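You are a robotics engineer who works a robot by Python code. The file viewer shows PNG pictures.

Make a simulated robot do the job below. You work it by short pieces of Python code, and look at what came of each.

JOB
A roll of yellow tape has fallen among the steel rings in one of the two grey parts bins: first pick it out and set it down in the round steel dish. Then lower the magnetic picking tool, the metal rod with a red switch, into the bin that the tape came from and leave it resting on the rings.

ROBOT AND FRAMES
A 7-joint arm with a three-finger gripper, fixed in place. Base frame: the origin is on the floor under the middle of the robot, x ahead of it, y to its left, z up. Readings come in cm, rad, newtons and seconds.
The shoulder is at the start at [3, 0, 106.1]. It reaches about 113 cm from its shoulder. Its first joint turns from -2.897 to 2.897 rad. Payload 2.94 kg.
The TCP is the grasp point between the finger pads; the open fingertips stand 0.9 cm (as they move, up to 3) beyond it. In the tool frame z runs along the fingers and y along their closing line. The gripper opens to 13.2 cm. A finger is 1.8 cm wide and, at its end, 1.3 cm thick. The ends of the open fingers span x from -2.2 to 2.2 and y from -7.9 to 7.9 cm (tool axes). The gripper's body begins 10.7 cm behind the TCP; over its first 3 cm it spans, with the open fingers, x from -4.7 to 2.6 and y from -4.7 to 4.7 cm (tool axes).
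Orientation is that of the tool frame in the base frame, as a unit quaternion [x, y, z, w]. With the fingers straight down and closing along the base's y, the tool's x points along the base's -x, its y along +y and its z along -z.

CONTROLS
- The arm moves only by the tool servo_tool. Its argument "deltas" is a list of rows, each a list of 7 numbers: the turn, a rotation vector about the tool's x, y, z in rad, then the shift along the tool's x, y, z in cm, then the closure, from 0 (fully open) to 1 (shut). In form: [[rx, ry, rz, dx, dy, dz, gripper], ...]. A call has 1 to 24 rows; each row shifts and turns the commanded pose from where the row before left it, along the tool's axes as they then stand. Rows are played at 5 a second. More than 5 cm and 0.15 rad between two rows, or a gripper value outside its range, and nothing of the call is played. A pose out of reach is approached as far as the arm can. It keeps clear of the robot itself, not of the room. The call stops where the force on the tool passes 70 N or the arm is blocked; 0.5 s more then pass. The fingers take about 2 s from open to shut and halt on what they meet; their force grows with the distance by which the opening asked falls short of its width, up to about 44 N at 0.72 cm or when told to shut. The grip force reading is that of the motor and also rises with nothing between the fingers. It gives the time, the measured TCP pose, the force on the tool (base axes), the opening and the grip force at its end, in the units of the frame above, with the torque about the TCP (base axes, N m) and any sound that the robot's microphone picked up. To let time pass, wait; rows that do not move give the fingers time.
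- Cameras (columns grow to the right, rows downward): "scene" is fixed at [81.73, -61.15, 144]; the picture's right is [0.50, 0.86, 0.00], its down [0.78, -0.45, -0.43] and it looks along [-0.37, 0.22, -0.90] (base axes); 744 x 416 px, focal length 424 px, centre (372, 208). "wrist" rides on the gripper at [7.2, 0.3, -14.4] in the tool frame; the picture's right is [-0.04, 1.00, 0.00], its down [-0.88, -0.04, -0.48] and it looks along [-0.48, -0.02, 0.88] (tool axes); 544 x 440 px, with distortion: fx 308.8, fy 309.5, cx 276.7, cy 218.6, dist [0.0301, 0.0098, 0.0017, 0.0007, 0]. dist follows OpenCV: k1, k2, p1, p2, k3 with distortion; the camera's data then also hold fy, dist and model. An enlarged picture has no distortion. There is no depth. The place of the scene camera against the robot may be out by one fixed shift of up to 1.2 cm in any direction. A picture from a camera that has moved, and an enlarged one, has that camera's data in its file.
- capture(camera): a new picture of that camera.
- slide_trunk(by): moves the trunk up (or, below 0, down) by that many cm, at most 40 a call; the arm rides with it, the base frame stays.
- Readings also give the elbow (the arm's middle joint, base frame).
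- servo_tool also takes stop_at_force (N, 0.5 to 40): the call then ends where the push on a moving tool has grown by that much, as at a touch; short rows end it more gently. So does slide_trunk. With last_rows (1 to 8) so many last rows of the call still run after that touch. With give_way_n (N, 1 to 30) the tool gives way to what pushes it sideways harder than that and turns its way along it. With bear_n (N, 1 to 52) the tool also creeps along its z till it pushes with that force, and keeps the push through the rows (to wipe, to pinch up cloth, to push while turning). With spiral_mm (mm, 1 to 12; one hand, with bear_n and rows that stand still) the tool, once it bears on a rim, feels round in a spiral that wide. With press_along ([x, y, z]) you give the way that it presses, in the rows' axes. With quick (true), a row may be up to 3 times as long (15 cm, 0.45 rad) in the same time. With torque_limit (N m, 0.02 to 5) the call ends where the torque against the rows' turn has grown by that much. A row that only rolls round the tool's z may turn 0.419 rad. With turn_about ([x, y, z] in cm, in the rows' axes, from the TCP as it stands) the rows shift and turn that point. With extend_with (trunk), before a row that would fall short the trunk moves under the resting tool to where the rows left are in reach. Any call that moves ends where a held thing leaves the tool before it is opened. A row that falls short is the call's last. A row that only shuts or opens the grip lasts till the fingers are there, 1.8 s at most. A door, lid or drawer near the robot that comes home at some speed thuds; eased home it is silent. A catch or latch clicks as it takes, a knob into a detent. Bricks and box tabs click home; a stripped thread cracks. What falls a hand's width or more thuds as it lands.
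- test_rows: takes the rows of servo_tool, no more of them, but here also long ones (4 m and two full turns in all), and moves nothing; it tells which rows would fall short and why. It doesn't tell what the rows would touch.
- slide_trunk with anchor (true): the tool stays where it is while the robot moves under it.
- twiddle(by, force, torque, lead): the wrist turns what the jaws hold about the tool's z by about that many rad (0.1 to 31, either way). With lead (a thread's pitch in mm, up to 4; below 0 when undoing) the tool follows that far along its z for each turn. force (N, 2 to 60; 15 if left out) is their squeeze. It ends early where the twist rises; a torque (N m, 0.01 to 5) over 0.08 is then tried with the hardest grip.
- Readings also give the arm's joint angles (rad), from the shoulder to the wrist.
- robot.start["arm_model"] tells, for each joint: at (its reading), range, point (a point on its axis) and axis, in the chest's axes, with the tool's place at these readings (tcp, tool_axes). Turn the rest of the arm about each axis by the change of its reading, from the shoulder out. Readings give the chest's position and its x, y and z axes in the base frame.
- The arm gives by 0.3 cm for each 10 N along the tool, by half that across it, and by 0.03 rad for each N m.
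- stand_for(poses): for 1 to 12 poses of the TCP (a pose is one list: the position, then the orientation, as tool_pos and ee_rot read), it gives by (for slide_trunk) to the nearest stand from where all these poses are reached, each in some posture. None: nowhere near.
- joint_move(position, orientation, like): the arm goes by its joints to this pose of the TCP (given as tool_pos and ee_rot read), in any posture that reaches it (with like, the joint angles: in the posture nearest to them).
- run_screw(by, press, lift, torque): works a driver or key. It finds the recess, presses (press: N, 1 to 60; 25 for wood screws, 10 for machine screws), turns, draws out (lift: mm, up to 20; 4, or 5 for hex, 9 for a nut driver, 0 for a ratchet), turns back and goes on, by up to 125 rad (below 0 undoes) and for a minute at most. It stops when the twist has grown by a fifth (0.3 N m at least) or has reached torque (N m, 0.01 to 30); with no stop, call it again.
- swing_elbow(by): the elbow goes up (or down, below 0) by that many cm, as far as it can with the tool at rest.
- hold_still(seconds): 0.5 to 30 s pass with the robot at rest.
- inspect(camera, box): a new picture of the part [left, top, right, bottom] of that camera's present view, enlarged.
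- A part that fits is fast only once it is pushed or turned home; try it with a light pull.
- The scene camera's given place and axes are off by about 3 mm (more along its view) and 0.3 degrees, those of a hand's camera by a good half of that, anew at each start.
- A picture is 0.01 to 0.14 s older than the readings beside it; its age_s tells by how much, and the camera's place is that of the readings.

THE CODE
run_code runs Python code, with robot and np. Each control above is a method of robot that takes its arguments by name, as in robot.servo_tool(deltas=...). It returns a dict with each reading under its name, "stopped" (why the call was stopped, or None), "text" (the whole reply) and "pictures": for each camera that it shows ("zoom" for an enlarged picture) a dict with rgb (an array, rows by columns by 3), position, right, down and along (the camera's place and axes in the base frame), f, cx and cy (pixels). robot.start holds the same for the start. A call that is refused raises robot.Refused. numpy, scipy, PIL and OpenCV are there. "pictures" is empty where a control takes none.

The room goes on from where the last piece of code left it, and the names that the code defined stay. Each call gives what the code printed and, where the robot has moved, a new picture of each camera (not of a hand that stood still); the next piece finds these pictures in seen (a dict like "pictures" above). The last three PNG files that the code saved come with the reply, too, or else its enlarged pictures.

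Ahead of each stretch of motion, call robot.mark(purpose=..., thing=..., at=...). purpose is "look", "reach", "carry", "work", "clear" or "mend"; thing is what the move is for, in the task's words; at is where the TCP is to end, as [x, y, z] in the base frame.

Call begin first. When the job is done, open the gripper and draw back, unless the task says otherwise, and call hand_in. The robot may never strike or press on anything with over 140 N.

Request:
begin()

```text
The code runs in /workdir/runs/start0.
clock: 0.0
tool_pos: [47.7, -39.4, 80.62]
ee_rot: [0.0, 1.0, 0.001, -0.001]
ft_force: [0.4, 0.2, 0.6]
moment: [-0.01, -0.02, -0.01]
gripper_width: 13.23
grip_force: 0.1
joint angles: [0.724, 0.349, 0.635, 1.435, 0.002, 0.719, -0.724]
elbow: [24.21, -18.82, 135.92]
trunk travel left (down, up): [-12.5, 41.5]
chest position: [0.43, -0.32, 106.08]
chest axes: [[1.0, 0.0002, -0.0039], [-0.0002, 1.0, 0.0021], [0.0039, -0.0021, 1.0]]
at 0 s; pictures: scene, wrist
```

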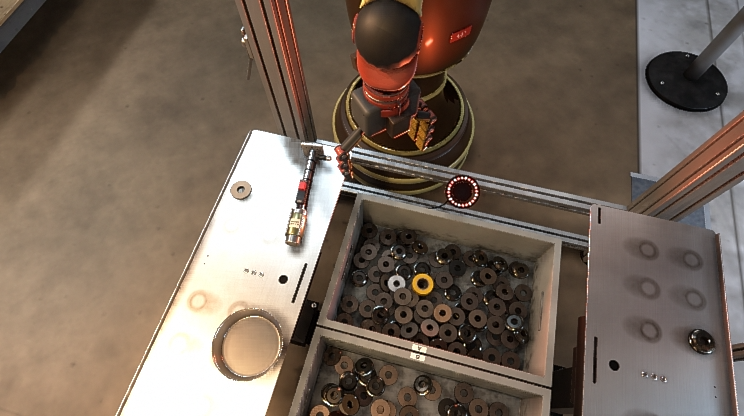

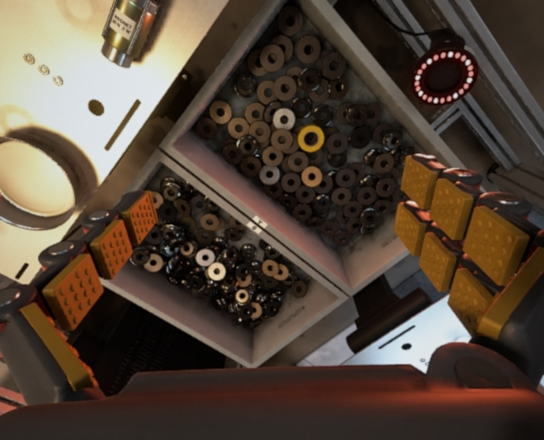

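```python
import numpy as np, cv2
from PIL import Image
S=robot.start
print(S.keys())
for k,v in S['pictures'].items():
    print(k,{a:b for a,b in v.items() if a!='rgb'})
print(S['arm_model'])
z1=robot.inspect(camera='scene',box=[250,120,380,260])
print(z1['text'])
z2=robot.inspect(camera='scene',box=[370,240,480,330])
z3=robot.inspect(camera='scene',box=[190,290,310,400])
for z in (z1,z2,z3):
    print({a:b for a,b in z['pictures']['zoom'].items() if a!='rgb'}, z['pictures']['zoom']['rgb'].shape)
```

```text
dict_keys(['stopped', 'text', 'clock', 'tool_pos', 'ee_rot', 'ft_force', 'moment', 'gripper_width', 'grip_force', 'joint angles', 'elbow', 'trunk travel left (down, up)', 'chest position', 'chest axes', 'pictures', 'arm_model'])
scene {'position': array([ 81.73, -61.15, 144.  ]), 'right': array([0.5038, 0.8638, 0.    ]), 'down': array([ 0.7789, -0.4542, -0.4324]), 'along': array([-0.3735,  0.2178, -0.9017]), 'f': 424.4, 'cx': 372.0, 'cy': 208.0, 'age_s': 0.056}
wrist {'position': array([ 40.44, -39.07,  95.  ]), 'right': array([4.50e-02, 9.99e-01, 4.00e-04]), 'down': array([ 0.8793, -0.0397,  0.4746]), 'along': array([ 0.4741, -0.021 , -0.8802]), 'f': 308.8, 'cx': 276.7, 'cy': 218.6, 'fy': 309.5, 'dist': array([0.0301, 0.0098, 0.0017, 0.0007, 0.    ]), 'model': 'radial', 'age_s': 0.054}
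{'at': [0.72379, 0.34889, 0.6353, 1.43449, 0.00157, 0.71995, -0.72518], 'range': [[-2.86234, 2.86234], [-1.46608, 2.05949], [-0.45379, 1.65806], [0.03491, 2.56563], [-2.86234, 2.86234], [-2.00713, 2.00713], [-3.00197, 3.00197]], 'point': [[2.65, 0.19, -17.68], [2.58, 0.23, 0.12], [8.23, -4.79, 21.16], [23.87, -18.63, 30.17], [32.78, -26.5, 23.06], [46.78, -38.84, 2.09], [46.82, -38.86, -4.91]], 'axis': [[0.0039, -0.0021, -1.0], [0.6623, 0.7493, 0.001], [0.6623, 0.7493, 0.001], [0.6623, 0.7493, 0.001], [0.4986, -0.4397, -0.747], [0.6631, 0.7485, 0.002], [0.0068, -0.0033, -1.0]], 'slides': [False, False, False, False, False, False, False], 'tcp': [46.96, -38.93, -24.7], 'tool_axes': [[-1.0, -0.0002, -0.0068], [-0.0002, 1.0, -0.0033], [0.0068, -0.0033, -1.0]]}
2.97 times; it has an f, cx and cy of its own
{'position': array([ 81.73, -61.15, 144.  ]), 'right': array([0.5038, 0.8638, 0.    ]), 'down': array([ 0.7789, -0.4542, -0.4324]), 'along': array([-0.3735,  0.2178, -0.9017]), 'f': 1261.1, 'cx': 541.4, 'cy': 261.5, 'age_s': 0.056} (416, 744, 3)
{'position': array([ 81.73, -61.15, 144.  ]), 'right': array([0.5038, 0.8638, 0.    ]), 'down': array([ 0.7789, -0.4542, -0.4324]), 'along': array([-0.3735,  0.2178, -0.9017]), 'f': 1961.8, 'cx': 127.0, 'cy': -147.9, 'age_s': 0.056} (416, 744, 3)
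{'position': array([ 81.73, -61.15, 144.  ]), 'right': array([0.5038, 0.8638, 0.    ]), 'down': array([ 0.7789, -0.4542, -0.4324]), 'along': array([-0.3735,  0.2178, -0.9017]), 'f': 1605.1, 'cx': 833.4, 'cy': -310.1, 'age_s': 0.056} (416, 744, 3)
at 0 s; pictures: 002_zoom.png, 003_zoom.png, 004_zoom.png
```

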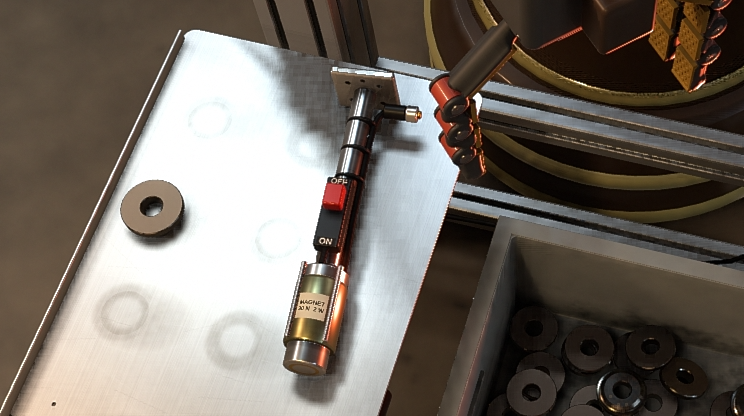

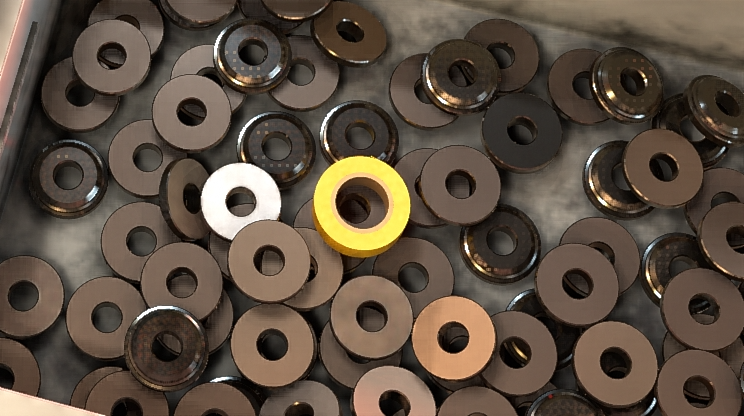

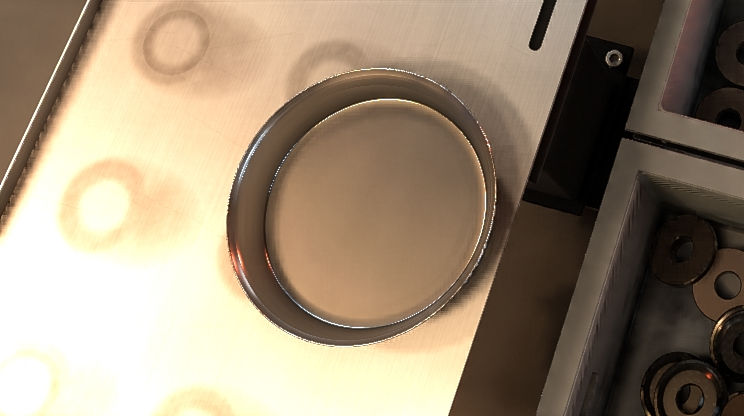

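```python
def ray(p,u,v):
    if 'dist' in p and p.get('dist') is not None:
        K=np.array([[p['f'],0,p['cx']],[0,p.get('fy',p['f']),p['cy']],[0,0,1]])
        x,y=cv2.undistortPoints(np.array([[[u,v]]],float),K,np.array(p['dist']))[0,0]
    else:
        x=(u-p['cx'])/p['f']; y=(v-p['cy'])/p.get('fy',p['f'])
    d=x*np.array(p['right'])+y*np.array(p['down'])+np.array(p['along'])
    return np.array(p['position'],float),d/np.linalg.norm(d)
def atz(p,u,v,z):
    o,d=ray(p,u,v); return o+d*(z-o[2])/d[2]
def tri(*obs):
    A=np.zeros((3,3));b=np.zeros(3);rs=[ray(*o) for o in obs]
    for o,d in rs:
        M=np.eye(3)-np.outer(d,d);A+=M;b+=M@o
    X=np.linalg.solve(A,b)
    return X.round(2),[round(float(np.linalg.norm(np.cross(X-o,d))),2) for o,d in rs]
def proj(p,X):
    X=np.atleast_2d(np.array(X,float))-p['position']
    c=np.stack([X@p['right'],X@p['down'],X@p['along']],1)
    K=np.array([[p['f'],0,p['cx']],[0,p.get('fy',p['f']),p['cy']],[0,0,1]])
    D=np.array(p['dist']) if p.get('dist') is not None else np.zeros(5)
    return cv2.projectPoints(c,np.zeros(3),np.zeros(3),K,D)[0][:,0]
SC=S['pictures']['scene'];W0=S['pictures']['wrist']
Z1,Z2,Z3=[z['pictures']['zoom'] for z in (z1,z2,z3)]
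w1=robot.inspect(camera='wrist',box=[260,95,360,175])['pictures']['zoom']
w2=robot.inspect(camera='wrist',box=[0,0,180,145])['pictures']['zoom']
w3=robot.inspect(camera='wrist',box=[0,110,160,240])['pictures']['zoom']
for z in (w1,w2,w3): print({a:b for a,b in z.items() if a!='rgb'},z['rgb'].shape)
```

```text
{'position': array([ 40.44, -39.07,  95.  ]), 'right': array([4.50e-02, 9.99e-01, 4.00e-04]), 'down': array([ 0.8793, -0.0397,  0.4746]), 'along': array([ 0.4741, -0.021 , -0.8802]), 'f': 1683.5, 'cx': 91.2, 'cy': 674.3, 'age_s': 0.054} (442, 544, 3)
{'position': array([ 40.44, -39.07,  95.  ]), 'right': array([4.50e-02, 9.99e-01, 4.00e-04]), 'down': array([ 0.8793, -0.0397,  0.4746]), 'along': array([ 0.4741, -0.021 , -0.8802]), 'f': 955.1, 'cx': 834.1, 'cy': 663.5, 'age_s': 0.054} (442, 544, 3)
{'position': array([ 40.44, -39.07,  95.  ]), 'right': array([4.50e-02, 9.99e-01, 4.00e-04]), 'down': array([ 0.8793, -0.0397,  0.4746]), 'along': array([ 0.4741, -0.021 , -0.8802]), 'f': 1058.0, 'cx': 923.9, 'cy': 368.9, 'age_s': 0.054} (442, 544, 3)
at 0 s; pictures: 005_zoom.png, 006_zoom.png, 007_zoom.png
```

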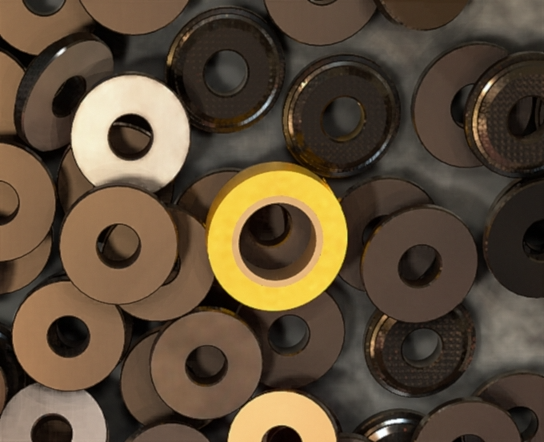

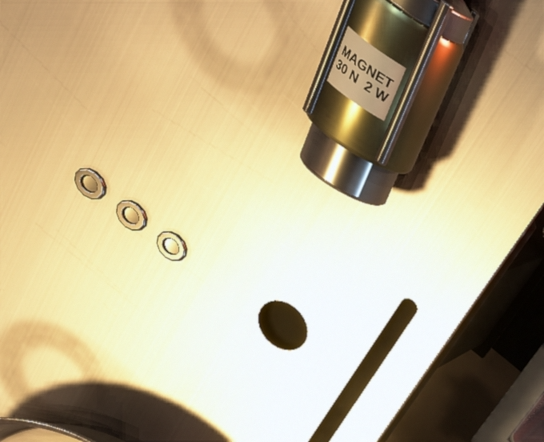

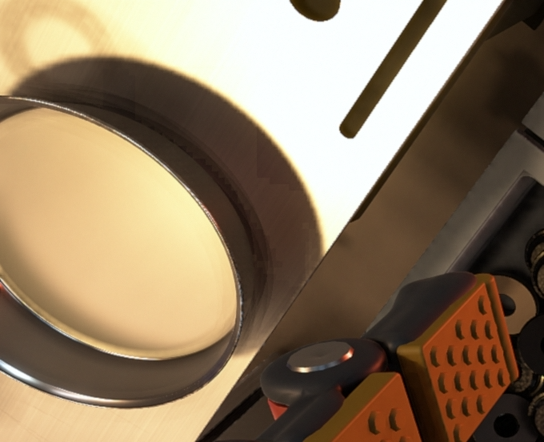

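```python
print('tape top',tri((Z2,361.5,202),(w1,277.5,240)))
print('white ring',tri((Z2,240.5,201),(w1,130.5,136)))
print('ring2',tri((Z2,268,260),(w1,118,245)))
print('ring3',tri((Z2,370.5,316),(w1,205,365)))
print('ring4',tri((Z2,460,184),(w1,418.5,265)))
print('ring5 low',tri((Z2,412.5,277),(w1,289,334)))
print('hole',tri((SC,283,279.3),(w2,283,324.5)))
print('slot end',tri((SC,305.5,264.5),(w2,409,303)))
print('slot end2',tri((Z3,536,46),(w3,348,133)))
print('label',tri((Z1,311,305),(w2,366,76)))
print('bin label',tri((SC,418,352),(W0,256,224)))
def sv(p,name,scale=1):
    im=Image.fromarray(p['rgb'].astype(np.uint8)); 
    if scale!=1: im=im.resize((int(im.width*scale),int(im.height*scale)),Image.LANCZOS)
    im.save(name)
sv(SC,'sc.png',2); sv(W0,'w0.png',2)
```

```text
tape top (array([ 59.5 , -31.16,  19.91]), [0.46, 0.46])
white ring (array([ 55.08, -37.53,  18.15]), [0.46, 0.46])
ring2 (array([ 59.54, -38.28,  19.44]), [0.45, 0.45])
ring3 (array([ 65.69, -34.34,  18.17]), [0.48, 0.48])
ring4 (array([ 61.43, -24.44,  17.9 ]), [0.48, 0.48])
ring5 low (array([ 64.79, -30.26,  16.73]), [0.46, 0.46])
hole (array([ 46.87, -65.33,  47.27]), [0.36, 0.36])
slot end (array([ 46.2 , -59.18,  47.03]), [0.36, 0.36])
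slot end2 (array([ 52.94, -65.61,  47.33]), [0.4, 0.4])
label (array([ 37.34, -56.84,  51.7 ]), [0.25, 0.25])
bin label (array([ 75.69, -44.92,  32.26]), [0.58, 0.58])
at 0 s; pictures: sc.png, w0.png
```

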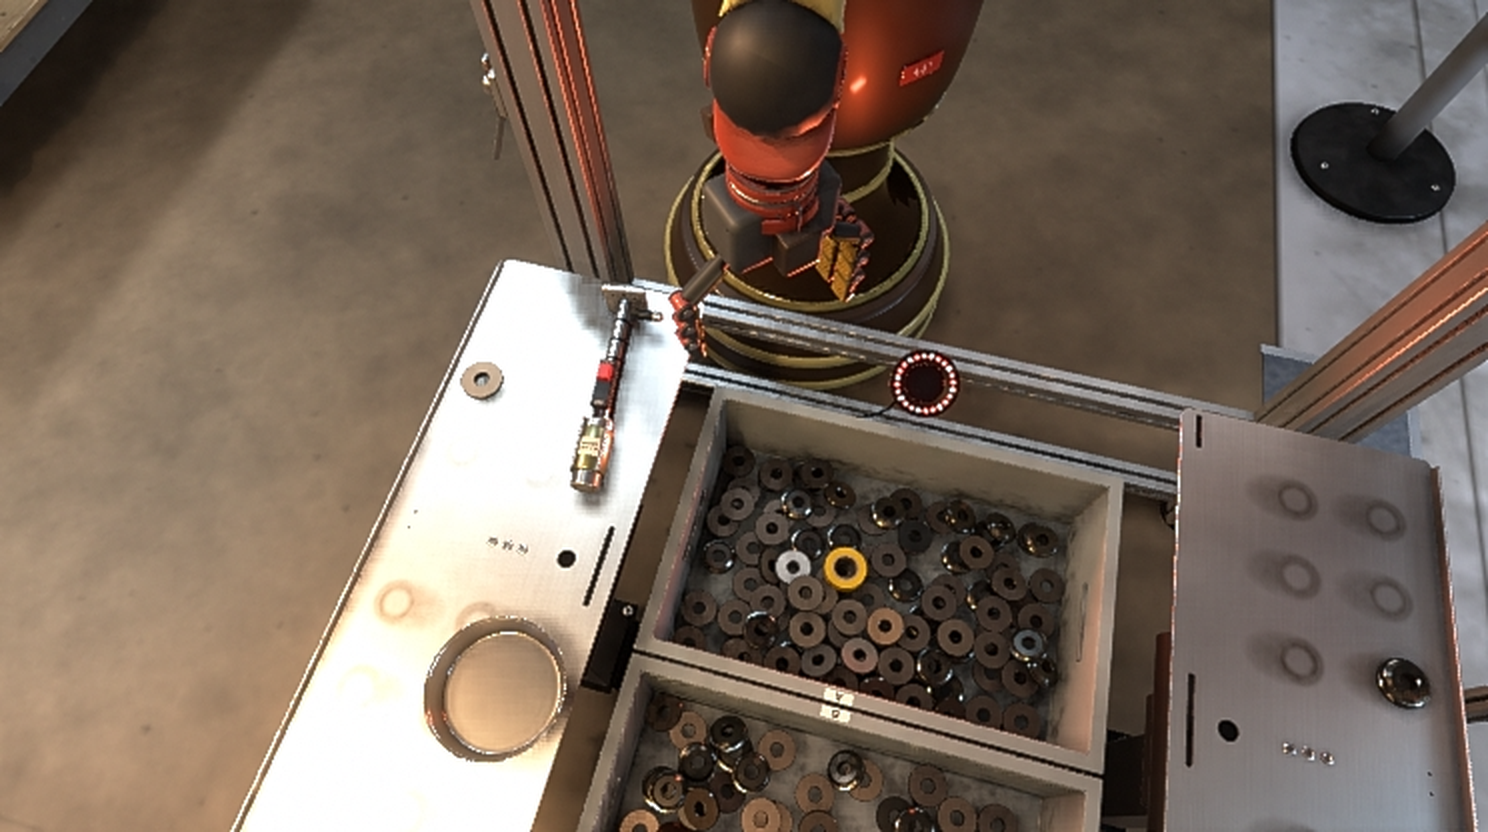

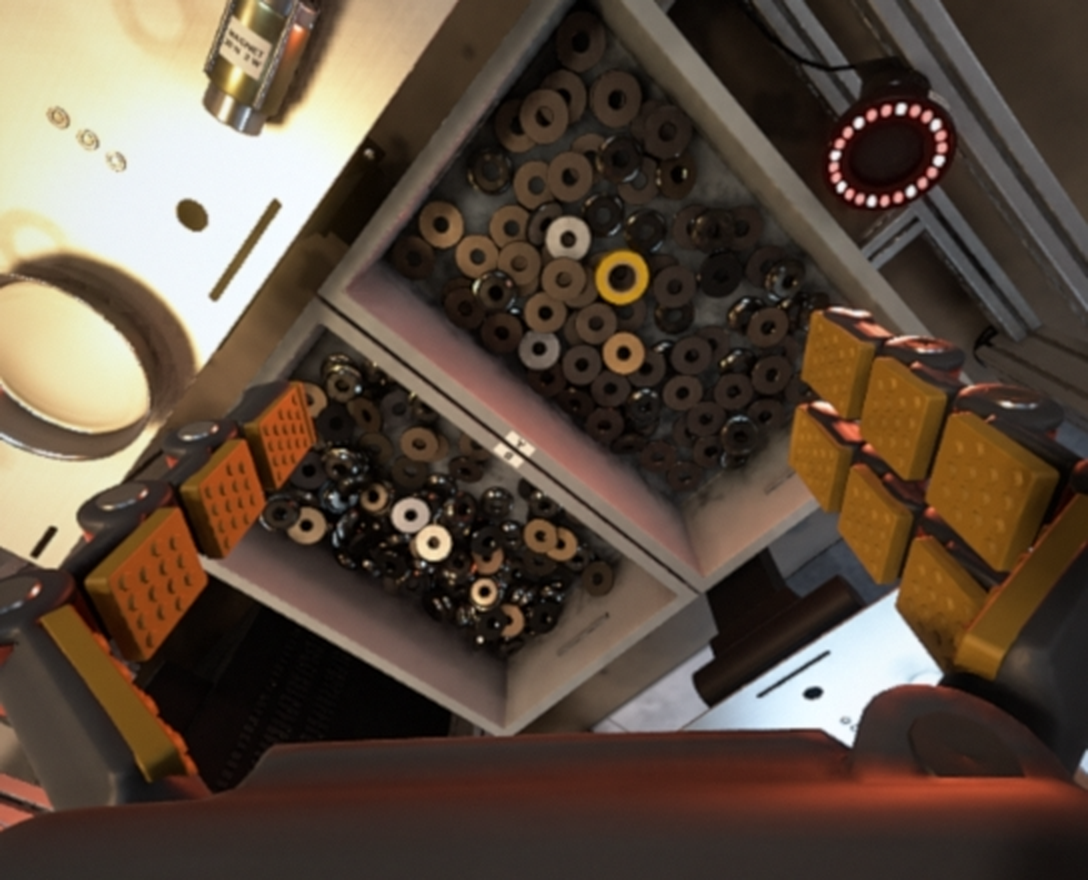

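```python
np.set_printoptions(precision=2,suppress=True)
print('bin corners')
print(tri((SC,318,325),(W0,159,147)))
print(tri((SC,552,386),(W0,350,295)))
for n,(u,v) in dict(a=(358,194),b=(562,239),c=(552,386),d=(318,325),ai=(362.5,199.5),bi=(555,244),ci=(544,375),di=(327,320)).items():
    print(n,atz(SC,u,v,32.2))
print('tape dia', np.linalg.norm(atz(w1,207,240,19.9)-atz(w1,348,240,19.9)), np.linalg.norm(atz(Z2,314,202,19.9)-atz(Z2,410,202,19.9)))
print('ring dia', np.linalg.norm(atz(w1,71,136,18.2)-atz(w1,190,136,18.2)))
print('table edge',[atz(SC,u,v,47.2) for u,v in [(252,130),(344,177),(290,340),(266,415),(116,415)]])
print('ring light',tri((SC,462,191),(W0,444.5,77)))
t1=robot.inspect(camera='scene',box=[280,130,350,200])['pictures']['zoom']
t2=robot.inspect(camera='scene',box=[265,185,335,255])['pictures']['zoom']
t3=robot.inspect(camera='wrist',box=[80,0,180,80])['pictures']['zoom']
```

```text
bin corners
(array([ 56.93, -63.48,  32.04]), [0.55, 0.55])
(array([ 98.89, -21.21,  31.69]), [0.83, 0.83])
a [ 29.35 -35.41  32.2 ]
b [70.82  7.29 32.2 ]
c [ 98.95 -20.51  32.2 ]
d [ 57.32 -63.05  32.2 ]
ai [ 31.61 -35.17  32.2 ]
bi [70.98  4.59 32.2 ]
ci [ 96.04 -20.56  32.2 ]
di [ 57.37 -60.45  32.2 ]
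tape dia 6.274039796868367 6.204077335725248
ring dia 5.26075968045381
table edge [array([  4.13, -54.44,  47.2 ]), array([ 30.15, -39.57,  47.2 ]), array([ 60.38, -69.59,  47.2 ]), array([ 71.34, -80.25,  47.2 ]), array([  55.85, -106.81,   47.2 ])]
ring light (array([ 45.81, -10.79,  37.23]), [0.23, 0.23])
at 0 s; pictures: 008_zoom.png, 009_zoom.png, 010_zoom.png
```

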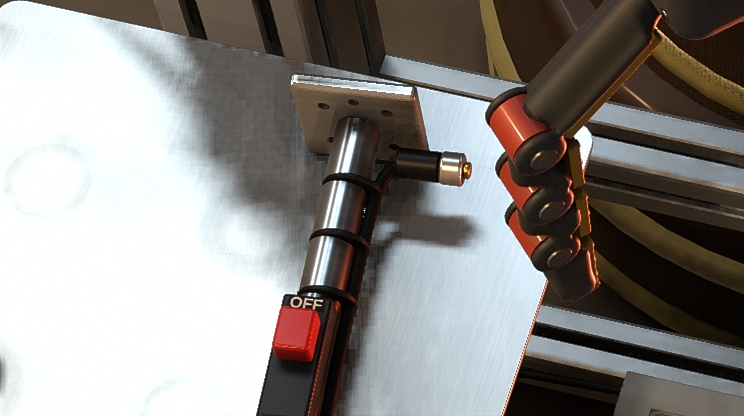

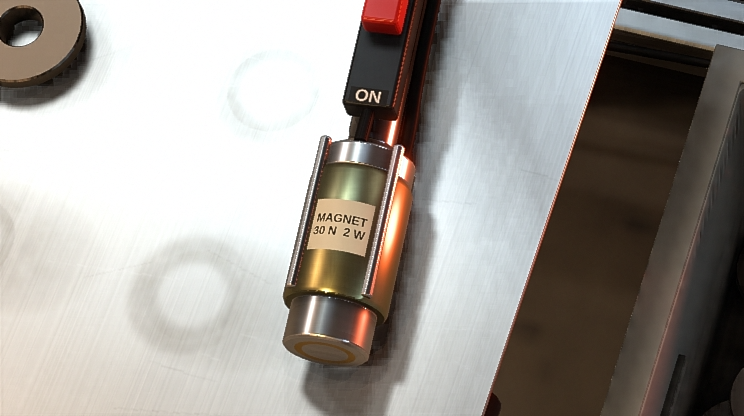

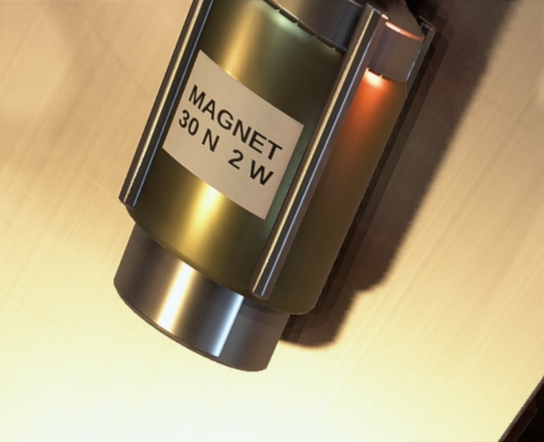

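```python
from scipy.spatial.transform import Rotation as Rot
from scipy.optimize import least_squares
print('label corners',tri((t2,317,199),(t3,200,51)),tri((t2,375,203),(t3,303,125)),tri((t2,366,253),(t3,265,220)),tri((t2,307,248),(t3,163,146)))
print('magnet face', atz(t2,326,350,49.5))
print('plate top', atz(t1,292,77,53.5),atz(t1,415,89,53.5),'plate bottom',atz(t1,309,152,47.2),atz(t1,428,152,47.2))
print('rod at plate',atz(t1,357,130,50.3),'rod at switch',atz(t1,324,295,50.1),'body start',atz(t2,366,160,49.7))
print('red',atz(t1,295,328,53.3),'on',atz(t2,368,96,52.3))
# dish
rimS=[(380,68),(300,93),(245,155),(227,225),(245,290),(290,333),(345,346),(410,331),(470,275),(496,200),(480,125),(440,83)]
rimW=[(10,97),(80,112),(150,152),(210,215),(243,290),(232,360),(190,395),(120,406),(50,393),(5,372)]
def fitc(obs,x0):
    def f(p):
        r=[]
        for cam,pts in obs:
            for u,v in pts:
                X=atz(cam,u,v,p[2]); r.append(np.linalg.norm(X[:2]-p[:2])-p[3])
        return r
    s=least_squares(f,x0); return s.x,np.std(s.fun)
print('dish rim',fitc([(Z3,rimS),(w3,rimW)],[58,-78,51,7]))
flS=[(390,99),(320,122),(275,180),(266,235),(290,295),(360,327),(430,305),(478,245),(486,190),(455,125)]
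flW=[(40,109),(110,128),(180,190),(230,265),(236,320),(200,352),(150,359),(80,340),(20,296)]
print('dish floor',fitc([(Z3,flS),(w3,flW)],[58,-78,48,7]))
def Rdown(yaw):  # yaw: heading of the tool's y, from the base's +x
    y=np.array([np.cos(yaw),np.sin(yaw),0]); z=np.array([0,0,-1.]); return Rot.from_matrix(np.stack([np.cross(y,z),y,z],1))
q=Rdown(np.radians(45.6)).as_quat()
print(robot.stand_for(poses=[[59.5,-31.2,20,*q],[59.5,-31.2,62,*q],[58,-78,50,*q],[30,-50,49,*q]])['text'])
```

```text
label corners (array([ 35.75, -57.14,  51.46]), [0.3, 0.3]) (array([ 37.18, -55.23,  51.64]), [0.3, 0.3]) (array([ 38.92, -56.52,  51.59]), [0.33, 0.33]) (array([ 37.44, -58.43,  51.41]), [0.33, 0.33])
magnet face [ 41.21 -59.43  49.5 ]
plate top [ 19.28 -45.55  53.5 ] [ 22.49 -41.27  53.5 ] plate bottom [ 18.98 -45.59  47.2 ] [ 21.69 -40.94  47.2 ]
rod at plate [ 21.03 -43.76  50.3 ] rod at switch [ 27.64 -48.7   50.1 ] body start [ 34.57 -54.38  49.7 ]
red [ 30.27 -50.84  53.3 ] on [ 33.32 -53.24  52.3 ]
dish rim (array([ 57.24, -77.42,  51.37,   7.35]), np.float64(0.2442107129334008))
dish floor (array([ 57.32, -77.42,  49.09,   5.98]), np.float64(0.4745057461143662))
by: None
at 0 s; pictures: scene, wrist
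```

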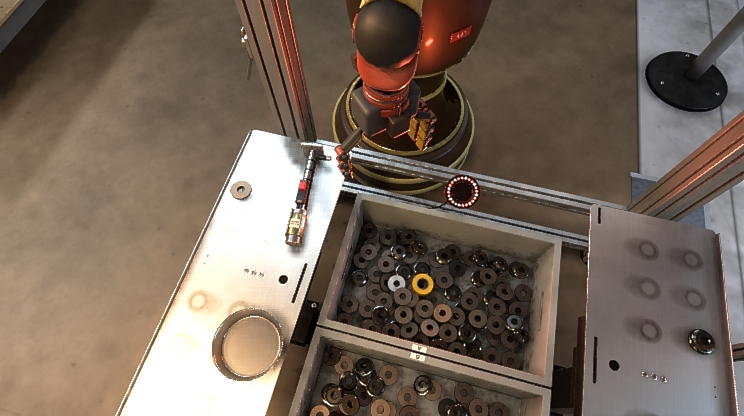

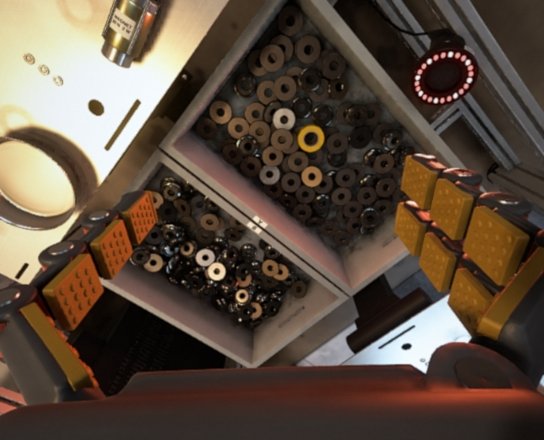

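```python
for p in [[59.5,-31.2,20],[59.5,-31.2,25],[59.5,-31.2,62],[57.3,-77.4,50],[57.3,-77.4,60],[30,-50,49],[30,-50,60],[60,-30,21]]:
    r=robot.stand_for(poses=[[*p,*q]]); print(p,r['text'].replace('\n',' | '))
def pose(r): return np.array(r['tool_pos'],float),Rot.from_quat(r['ee_rot'])
def delta(p0,R0,p1,R1,g):
    return [*(R0.inv()*R1).as_rotvec(),*R0.inv().apply(np.array(p1)-p0),g]
p0,R0=pose(S)
R45=Rdown(np.radians(45.6))
for p in [[59.5,-31.2,20],[57.3,-77.4,50],[30,-50,49]]:
    r=robot.test_rows(deltas=[[float(x) for x in delta(p0,R0,p,R45,0)]]); print(p,r['text'])
```

```text
[59.5, -31.2, 20] by: -10.0
[59.5, -31.2, 25] by: -10.0
[59.5, -31.2, 62] by: 0.0
[57.3, -77.4, 50] by: None
[57.3, -77.4, 60] by: None
[30, -50, 49] by: 0.0
[30, -50, 60] by: 0.0
[60, -30, 21] by: -10.0
[59.5, -31.2, 20] would fall short: row 1 (row 1: joint 2 at its end (1 is at the shoulder); short by 2.1 cm and 0.017 rad; the last pose is in reach with the trunk moved by -5.0 cm; with extend_with the robot looks for a place from which the rows are in reach)
[57.3, -77.4, 50] would fall short: row 1 (row 1: the arm is stretched; short by 13.8 cm and 0.209 rad; no clear posture reaches the last pose from here; with extend_with the robot looks for a place from which the rows are in reach)
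[30, -50, 49] every row is in reach
at 0 s; pictures: scene, wrist
```

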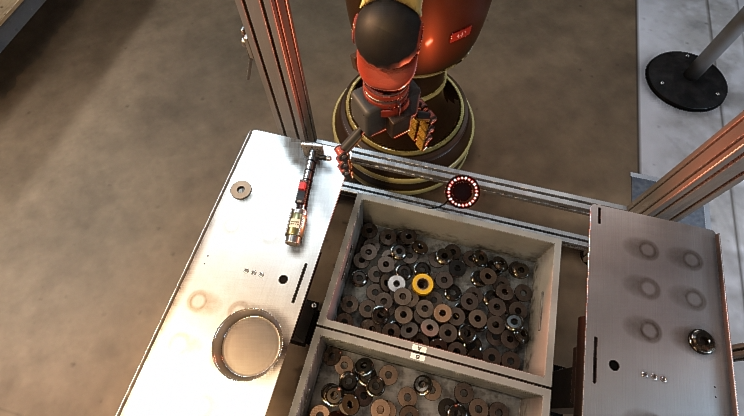

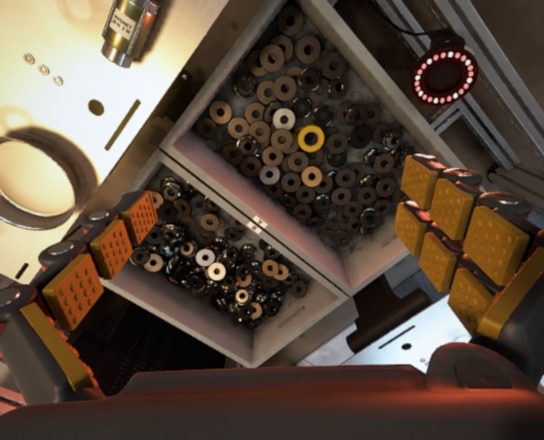

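```python
def Rt(yaw_deg,tilt_deg):
    # tilt: fingers lean away from the robot (toward the tool's -x)
    return Rdown(np.radians(yaw_deg))*Rot.from_rotvec([0,-np.radians(tilt_deg),0])
print(Rt(35,30).as_matrix())
for t in (18,21,24,27,30,35):
    out=[]
    for p in ([57.3,-77.4,51],[56.2,-75.8,51],[57.3,-77.4,60]):
        out.append(robot.stand_for(poses=[[*p,*Rt(35,t).as_quat()]])['text'])
    out.append(robot.stand_for(poses=[[59.5,-31.2,20,*Rt(60,t).as_quat()]])['text'])
    print(t,out)
a1=robot.inspect(camera='scene',box=[220,0,400,180])['pictures']['zoom']
a2=robot.inspect(camera='wrist',box=[340,0,544,170])['pictures']['zoom']
a3=robot.inspect(camera='scene',box=[310,70,450,190])['pictures']['zoom']
```

```text
[[-0.5   0.82  0.29]
 [ 0.71  0.57 -0.41]
 [-0.5  -0.   -0.87]]
18 ['by: None', 'by: None', 'by: None', 'by: -10.0']
21 ['by: None', 'by: None', 'by: None', 'by: -10.0']
24 ['by: None', 'by: None', 'by: None', 'by: -10.0']
27 ['by: None', 'by: None', 'by: None', 'by: -10.0']
30 ['by: None', 'by: -10.0', 'by: -10.0', 'by: -10.0']
35 ['by: None', 'by: -10.0', 'by: -10.0', 'by: -10.0']
at 0 s; pictures: scene, wrist, 049_zoom.png, 050_zoom.png, 051_zoom.png
```

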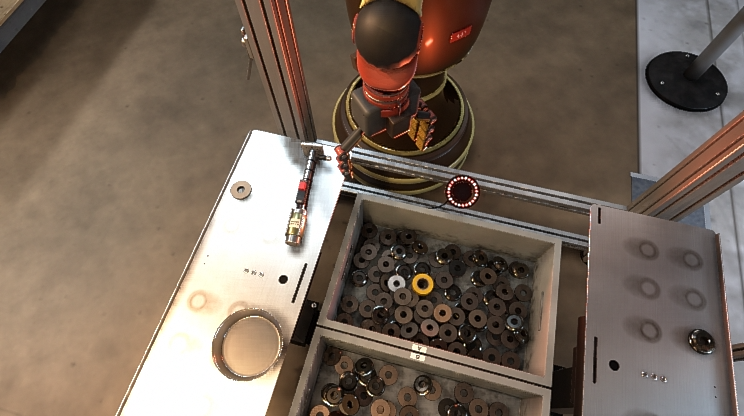

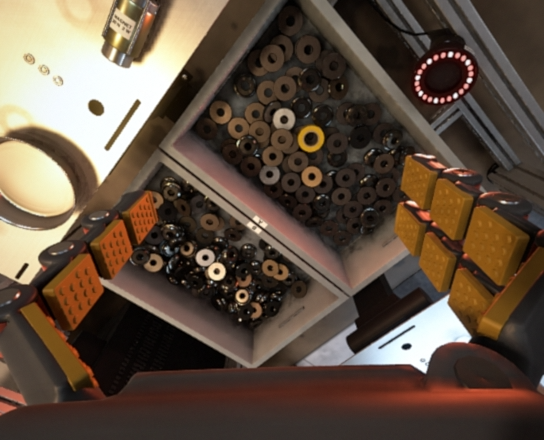

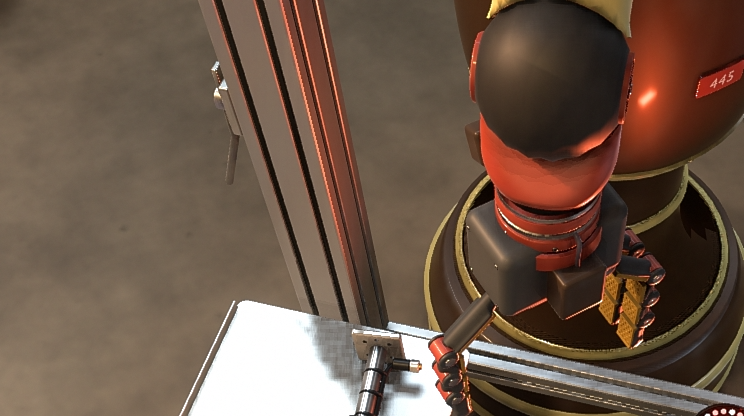

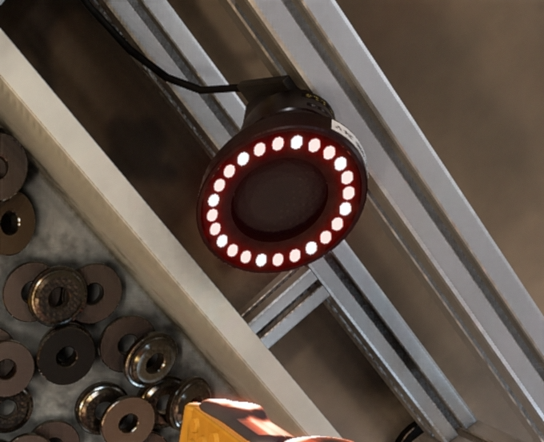

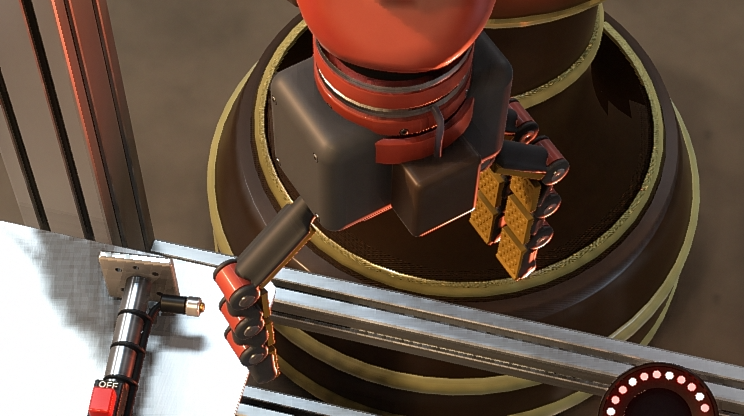

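```python
for z in (47,43,40,36):
    print(z,[atz(a1,u,v,z)[:2] for u,v in [(388,323),(362,325),(303,312)]])
for u,v in [(325,0),(388,323),(291,0),(362,325),(198,0),(303,312)]:
    o,d=ray(a1,u,v); print((u,v),np.degrees(np.arctan2(d[1],d[0])))
b1=robot.inspect(camera='scene',box=[410,150,530,240])['pictures']['zoom']
b2=robot.inspect(camera='scene',box=[270,100,360,170])['pictures']['zoom']
b3=robot.inspect(camera='scene',box=[570,150,720,250])['pictures']['zoom']
```

```text
47 [array([ 15.98, -40.32]), array([ 14.68, -43.11]), array([  9.45, -48.38])]
43 [array([ 13.27, -39.46]), array([ 11.91, -42.37]), array([  6.47, -47.85])]
40 [array([ 11.23, -38.82]), array([  9.84, -41.81]), array([  4.23, -47.45])]
36 [array([  8.52, -37.96]), array([  7.07, -41.07]), array([  1.25, -46.93])]
(325, 0) 162.26385586363352
(388, 323) 162.42086580996002
(291, 0) 164.4098140858804
(362, 325) 164.94502620290515
(198, 0) 170.05657236269641
(303, 312) 169.97704904826267
at 0 s; pictures: 053_zoom.png, 054_zoom.png, 055_zoom.png
```

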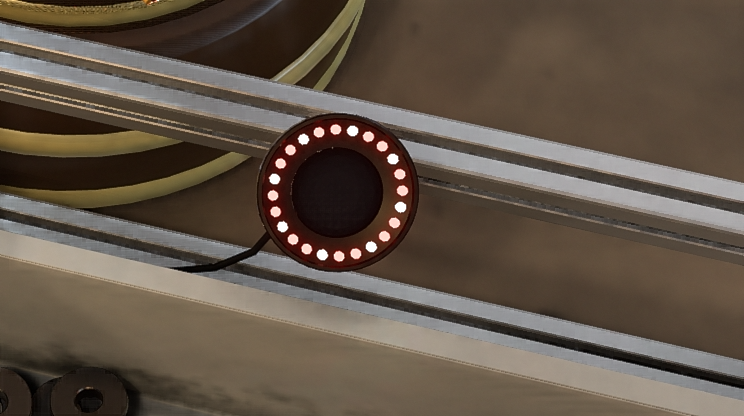

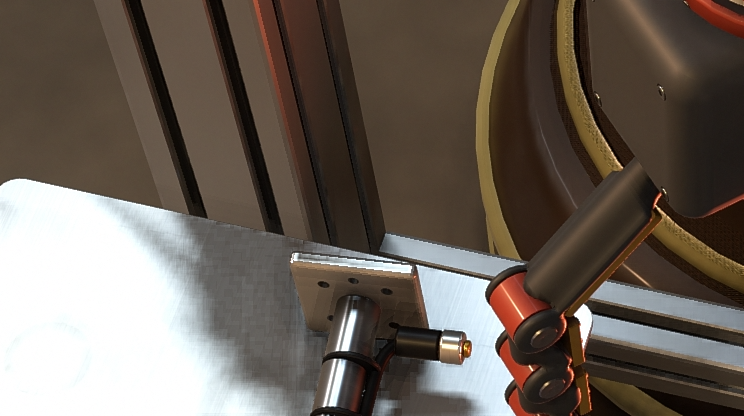

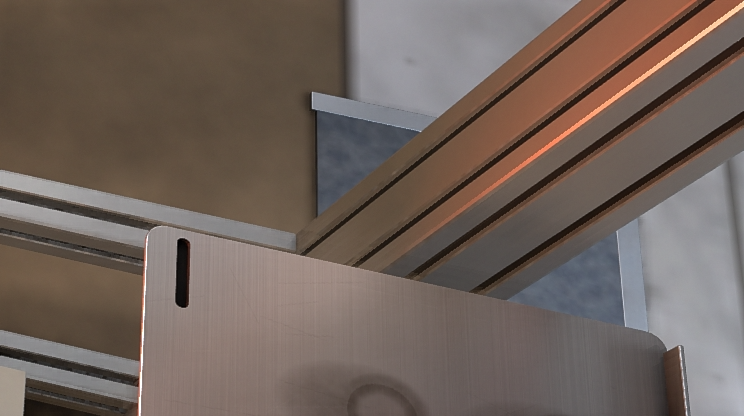

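```python
def plane(p,a,b):
    o,d1=ray(p,*a);_,d2=ray(p,*b);n=np.cross(d1,d2);n/=np.linalg.norm(n);return n,n@o
n,c=plane(a2,(335,0),(544,305))
for u,v in [(0,22),(744,197)]:
    o,d=ray(b1,u,v);print(o+d*(c-n@o)/(n@d))
o,d=ray(b2,385,233);print('post corner',o+d*(c-n@o)/(n@d))
AM=S['arm_model']
def fk(qj,chest):
    Rr=np.eye(3);t=np.zeros(3);pts=[]
    for i in range(7):
        p=np.array(AM['point'][i]);a=np.array(AM['axis'][i]);a=a/np.linalg.norm(a)
        pts.append(Rr@p+t+chest)
        Ri=Rot.from_rotvec(a*(qj[i]-AM['at'][i])).as_matrix()
        t=t+Rr@(p-Ri@p);Rr=Rr@Ri
    return Rr@np.array(AM['tcp'])+t+chest,Rr@np.array(AM['tool_axes']).T,np.array(pts)
print(fk(S['joint angles'],np.array(S['chest position'])))
def ik(p,R,chest,q0):
    lo=np.array(AM['range'])[:,0];hi=np.array(AM['range'])[:,1]
    def f(qq):
        P,Rm,_=fk(qq,chest);return np.r_[P-p,50*(Rot.from_matrix(Rm).inv()*R).as_rotvec(),0.01*(qq-q0)]
    s=least_squares(f,np.clip(q0,lo+1e-3,hi-1e-3),bounds=(lo,hi));return s.x,np.linalg.norm(s.fun[:6])
ch=np.array(S['chest position'])+[0,0,-12.5]
q0=np.array(S['joint angles'])
for t in (20,24,27,30,33):
    print(t,ik(np.array([57.3,-77.4,51]),Rt(35,t),ch,q0),ik(np.array([56.4,-76.2,51]),Rt(35,t),ch,q0)[1])
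qq,e=ik(np.array([34,-54,51]),Rt(52.5,0),ch,q0);print(qq,e,fk(qq,ch)[2])
```

```text
[ 22.46 -20.3   32.48]
[56.65 17.78 26.96]
post corner [  6.06 -37.05  32.58]
(array([ 47.39, -39.26,  81.37]), array([[-1.  ,  0.  ,  0.01],
       [ 0.  ,  1.  , -0.  ],
       [-0.01, -0.  , -1.  ]]), array([[  3.08,  -0.13,  88.4 ],
       [  3.01,  -0.09, 106.2 ],
       [  8.66,  -5.11, 127.24],
       [ 24.3 , -18.95, 136.25],
       [ 33.2 , -26.83, 129.14],
       [ 47.2 , -39.16, 108.16],
       [ 47.24, -39.19, 101.16]]))
20 (array([ 0.96,  1.78, -0.18,  0.28, -0.  ,  0.91,  0.  ]), np.float64(0.44822554588989627)) 3.212734852930498e-05
24 (array([ 0.96,  1.55,  0.05,  0.44, -0.  ,  0.7 ,  0.  ]), np.float64(2.9756024568636728e-05)) 1.6824565972721482e-05
27 (array([ 0.96,  1.45,  0.14,  0.51, -0.  ,  0.58,  0.  ]), np.float64(1.8340859913712547e-05)) 1.2823869733839165e-05
30 (array([ 0.96,  1.39,  0.21,  0.56, -0.01,  0.47,  0.  ]), np.float64(1.376418727353897e-05)) 1.0734819075351525e-05
33 (array([ 0.96,  1.34,  0.26,  0.6 , -0.01,  0.37,  0.01]), np.float64(1.1569955711512209e-05)) 1.0005196764112616e-05
[ 1.05  0.71  0.67  1.22 -0.    0.54 -0.39] 1.964994460071327e-06 [[  3.08  -0.13  75.9 ]
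 [  3.01  -0.09  93.7 ]
 [ 10.19 -12.67 110.73]
 [ 21.51 -32.4  110.95]
 [ 26.71 -41.41 101.8 ]
 [ 34.   -54.    77.79]
 [ 34.   -53.99  70.79]]
at 0 s; pictures: none, as the robot has not moved
```

```python
from scipy.spatial.transform import Slerp
def path(r,wps,step=3.5,astep=0.11,n=None,ease=True):
    """wps: list of (pos,Rot,grip); returns rows along a smooth curve through them"""
    p0,R0=pose(r)
    P=[p0]+[np.array(w[0],float) for w in wps];Rs=[R0]+[w[1] for w in wps];G=[wps[0][2] if GR[0] is None else GR[0]]+[w[2] for w in wps]
    L=[max(np.linalg.norm(P[i+1]-P[i])/step,(Rs[i].inv()*Rs[i+1]).magnitude()/astep,1e-3) for i in range(len(wps))]
    s=np.r_[0,np.cumsum(L)]
    if n is None: n=min(24,int(np.ceil(s[-1]*(1.15 if ease else 1)))+(1 if ease else 0))
    u=np.linspace(0,1,n+1)
    if ease:
        w=np.minimum(1,np.minimum(np.arange(n)+1,n-np.arange(n))/2.5);u=np.r_[0,np.cumsum(w)]/w.sum()
    t=np.clip(u*s[-1],0,s[-1])
    from scipy.interpolate import PchipInterpolator as PI
    pp=PI(s,np.array(P))(t);rr=Slerp(s,Rot.concatenate(Rs))(t);gg=np.interp(t,s,G)
    rows=[[float(x) for x in delta(pp[i],rr[i],pp[i+1],rr[i+1],gg[i+1])] for i in range(n)]
    a=np.array(rows);assert np.linalg.norm(a[:,3:6],axis=1).max()<5 and np.linalg.norm(a[:,:3],axis=1).max()<0.15,(np.linalg.norm(a[:,3:6],axis=1).max(),np.linalg.norm(a[:,:3],axis=1).max())
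    return rows,pp
GR=[0.0]
def run(rows,**k):
    global cur
    cur=robot.servo_tool(deltas=rows,**k);GR[0]=rows[-1][6];print(cur['text']);return cur
Rg=Rt(47,20)
pre=np.array([59.5,-31.2,20.5])-Rg.apply([0,0,10.5])
robot.mark(purpose='reach',thing='roll of yellow tape',at=pre.tolist())
cur=robot.slide_trunk(by=-12.4);print(cur['text'])
rows,pp=path(cur,[(pre,Rg,0.36)])
tr=robot.test_rows(deltas=rows)['text'];print(tr,pre)
if 'every row' in tr: run(rows)
```

```text
clock: 2.1
tool_pos: [47.6, -39.26, 68.35]
ee_rot: [0.0, 1.0, 0.001, -0.001]
ft_force: [-1.5, -0.4, 0.3]
moment: [-0.01, 0.0, 0.0]
gripper_width: 13.23
grip_force: 0.0
joint angles: [0.724, 0.346, 0.644, 1.426, 0.002, 0.724, -0.726]
elbow: [24.16, -18.83, 123.57]
trunk travel left (down, up): [-0.1, 53.9]
chest position: [0.36, -0.19, 93.75]
chest axes: [[1.0, 0.0, -0.0038], [0.0, 1.0, 0.002], [0.0038, -0.002, 1.0]]
every row is in reach [ 56.87 -28.75  30.37]
clock: 6.2
tool_pos: [56.87, -28.83, 30.57]
ee_rot: [0.362, 0.916, -0.064, 0.162]
ft_force: [0.5, 0.0, 0.0]
moment: [0.0, 0.0, -0.04]
gripper_width: 8.39
grip_force: 0.1
joint angles: [0.447, 0.801, 1.539, 0.319, -0.637, 0.175, 0.918]
elbow: [29.56, -12.76, 90.98]
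joints allow a turn about the tool's z of: [2.269, -5.934]
trunk travel left (down, up): [-0.1, 53.9]
chest position: [0.34, -0.14, 93.76]
chest axes: [[1.0, 0.0, -0.0046], [0.0, 1.0, 0.0011], [0.0046, -0.0011, 1.0]]
at 6 s; pictures: scene, wrist
```

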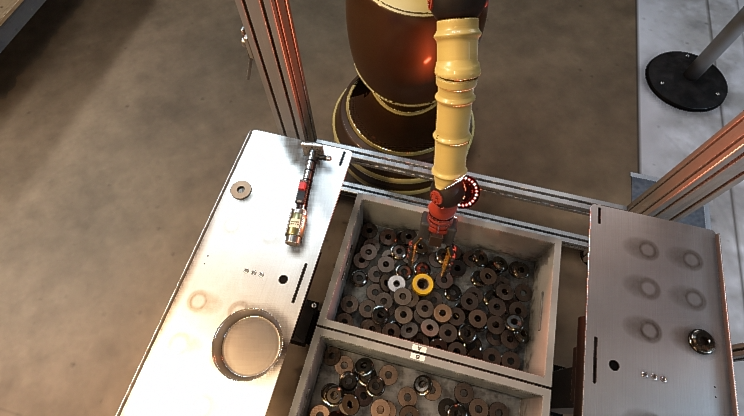

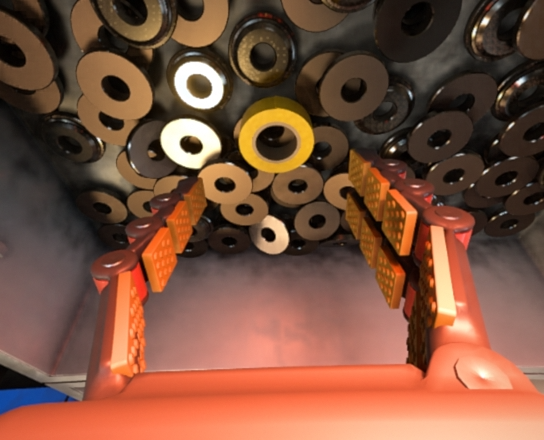

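```python
W1=seen['wrist'];SC1=seen['scene'];r1=cur
c1=robot.inspect(camera='wrist',box=[180,50,380,212])['pictures']['zoom']
c2=robot.inspect(camera='wrist',box=[225,90,330,175])['pictures']['zoom']
c3=robot.inspect(camera='scene',box=[375,225,485,305])['pictures']['zoom']
```

```text
at 6 s; pictures: 060_zoom.png, 061_zoom.png, 062_zoom.png
```

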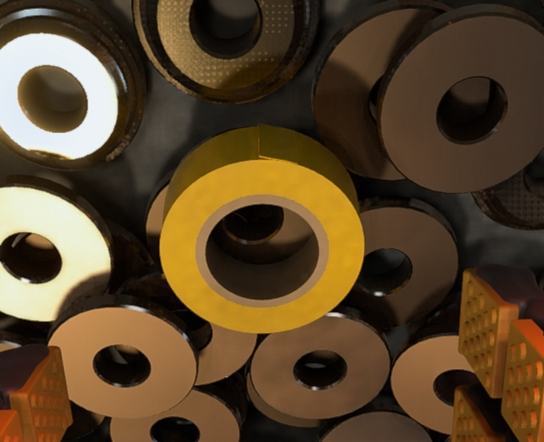

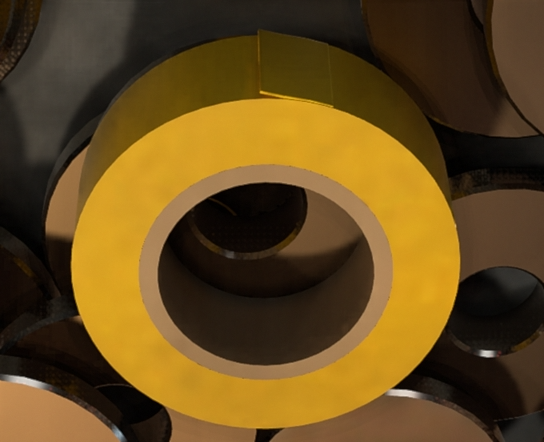

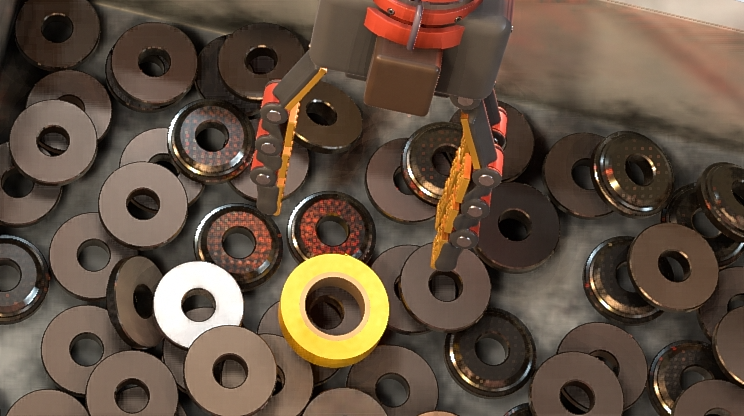

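```python
print('tape',tri((w1,277.5,240),(c2,266,274)),tri((w1,277.5,240),(c2,266,274),(Z2,361.5,202)),tri((c2,266,274),(Z2,361.5,202)))
for n,a,b,c in [('white',(130.5,136),(30,258),(240.5,201)),('ring2',(118,245),(122,366),(268,260)),('ring3',(205,365),(320,371),(370.5,316)),('ring4',(418.5,265),(470,111),(460,184)),('ring5',(289,334),(383,272),(412.5,277))]:
    print(n,tri((w1,*a),(c1,*b)),tri((c1,*b),(Z2,*c)))
top_c2=[(265,98),(180,115),(110,165),(71,265),(100,355),(170,410),(265,428),(360,405),(430,348),(460,260),(430,172),(360,118)]
top_w1=[(277,171),(228,191),(207,240),(228,290),(277,310),(327,290),(348,240),(327,191)]
def circ(p,obs,free=True):
    c=p[:3];n=np.array([p[4],p[5],1.]);n/=np.linalg.norm(n);r=[]
    for cam,pts in obs:
        for u,v in pts:
            o,d=ray(cam,u,v);X=o+d*((c-o)@n)/(d@n);r.append(np.linalg.norm(X-c)-p[3])
    return r
s=least_squares(lambda p:circ(p,[(c2,top_c2),(w1,top_w1)]),[59.5,-31,20,3.1,0,0]);print(s.x,np.std(s.fun));TP=s.x
# height of the tape: the near wall
A=atz(c2,255,98,TP[2]);o,d=ray(c2,255,35);t=((A-o)[:2]@d[:2])/(d[:2]@d[:2]);print('near wall',A,o+t*d)
# fingertips in the tool frame
p1,R1=pose(r1)
def tool_ray(cam,u,v):
    o,d=ray(cam,u,v);return R1.inv().apply(o-p1),R1.inv().apply(d)
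for n,(u,v),x in [('thumb near corner',(60,348),0.9),('finger near corner',(466,270),2.2),('finger far corner',(459,350),0.4),('f2 near',(454,389),-0.4)]:
    o,d=tool_ray(c1,u,v);print(n,o+d*(x-o[0])/d[0],'by y',o+d*(np.sign(d[1])*4.2-o[1])/d[1])
```

```text
tape (array([ 59.61, -31.48,  19.08]), [0.07, 0.07]) (array([ 59.46, -31.14,  19.71]), [0.43, 0.09, 0.48]) (array([ 59.45, -30.89,  19.93]), [0.25, 0.25])
white (array([ 55.02, -37.94,  17.41]), [0.01, 0.01]) (array([ 55.02, -37.23,  18.19]), [0.27, 0.27])
ring2 (array([ 59.58, -38.67,  18.74]), [0.05, 0.05]) (array([ 59.5 , -37.99,  19.42]), [0.24, 0.24])
ring3 (array([ 65.88, -34.68,  17.37]), [0.13, 0.13]) (array([ 65.66, -34.05,  18.1 ]), [0.25, 0.25])
ring4 (array([ 61.68, -24.62,  16.81]), [0.13, 0.13]) (array([ 61.39, -24.17,  17.89]), [0.26, 0.26])
ring5 (array([ 64.96, -30.55,  15.96]), [0.11, 0.11]) (array([ 64.75, -30.02,  16.72]), [0.26, 0.26])
[ 59.64 -31.49  19.19   3.18  -0.01   0.02] 0.0610584830281243
near wall [ 57.3  -29.29  19.19] [ 57.32 -29.27  17.25]
thumb near corner [ 0.9  -4.35  2.72] by y [ 1.11 -4.2   2.16]
finger near corner [2.2  4.33 2.87] by y [2.37 4.2  2.31]
finger far corner [0.4  4.32 2.93] by y [0.61 4.2  2.41]
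f2 near [-0.4   4.21  2.64] by y [-0.39  4.2   2.61]
at 6 s; pictures: none, as the robot has not moved
```

```python
p1,R1=pose(cur)
for t in (20,22,24):
    Rd=Rt(35,t);pd=np.array([57.35,-77.8,48.1])-Rd.apply([0,0,2.4])
    pu=pd+[-1,1.5,9]
    rows=[delta(p1,R1,[55,-45,60],Rd,.5),delta(np.array([55,-45,60.]),Rd,pu,Rd,.5),delta(pu,Rd,pd,Rd,.5)]
    print(t,robot.test_rows(deltas=[[float(x) for x in r] for r in rows])['text'])
```

```text
20 every row is in reach
22 every row is in reach
24 every row is in reach
at 6 s; pictures: scene, wrist
```

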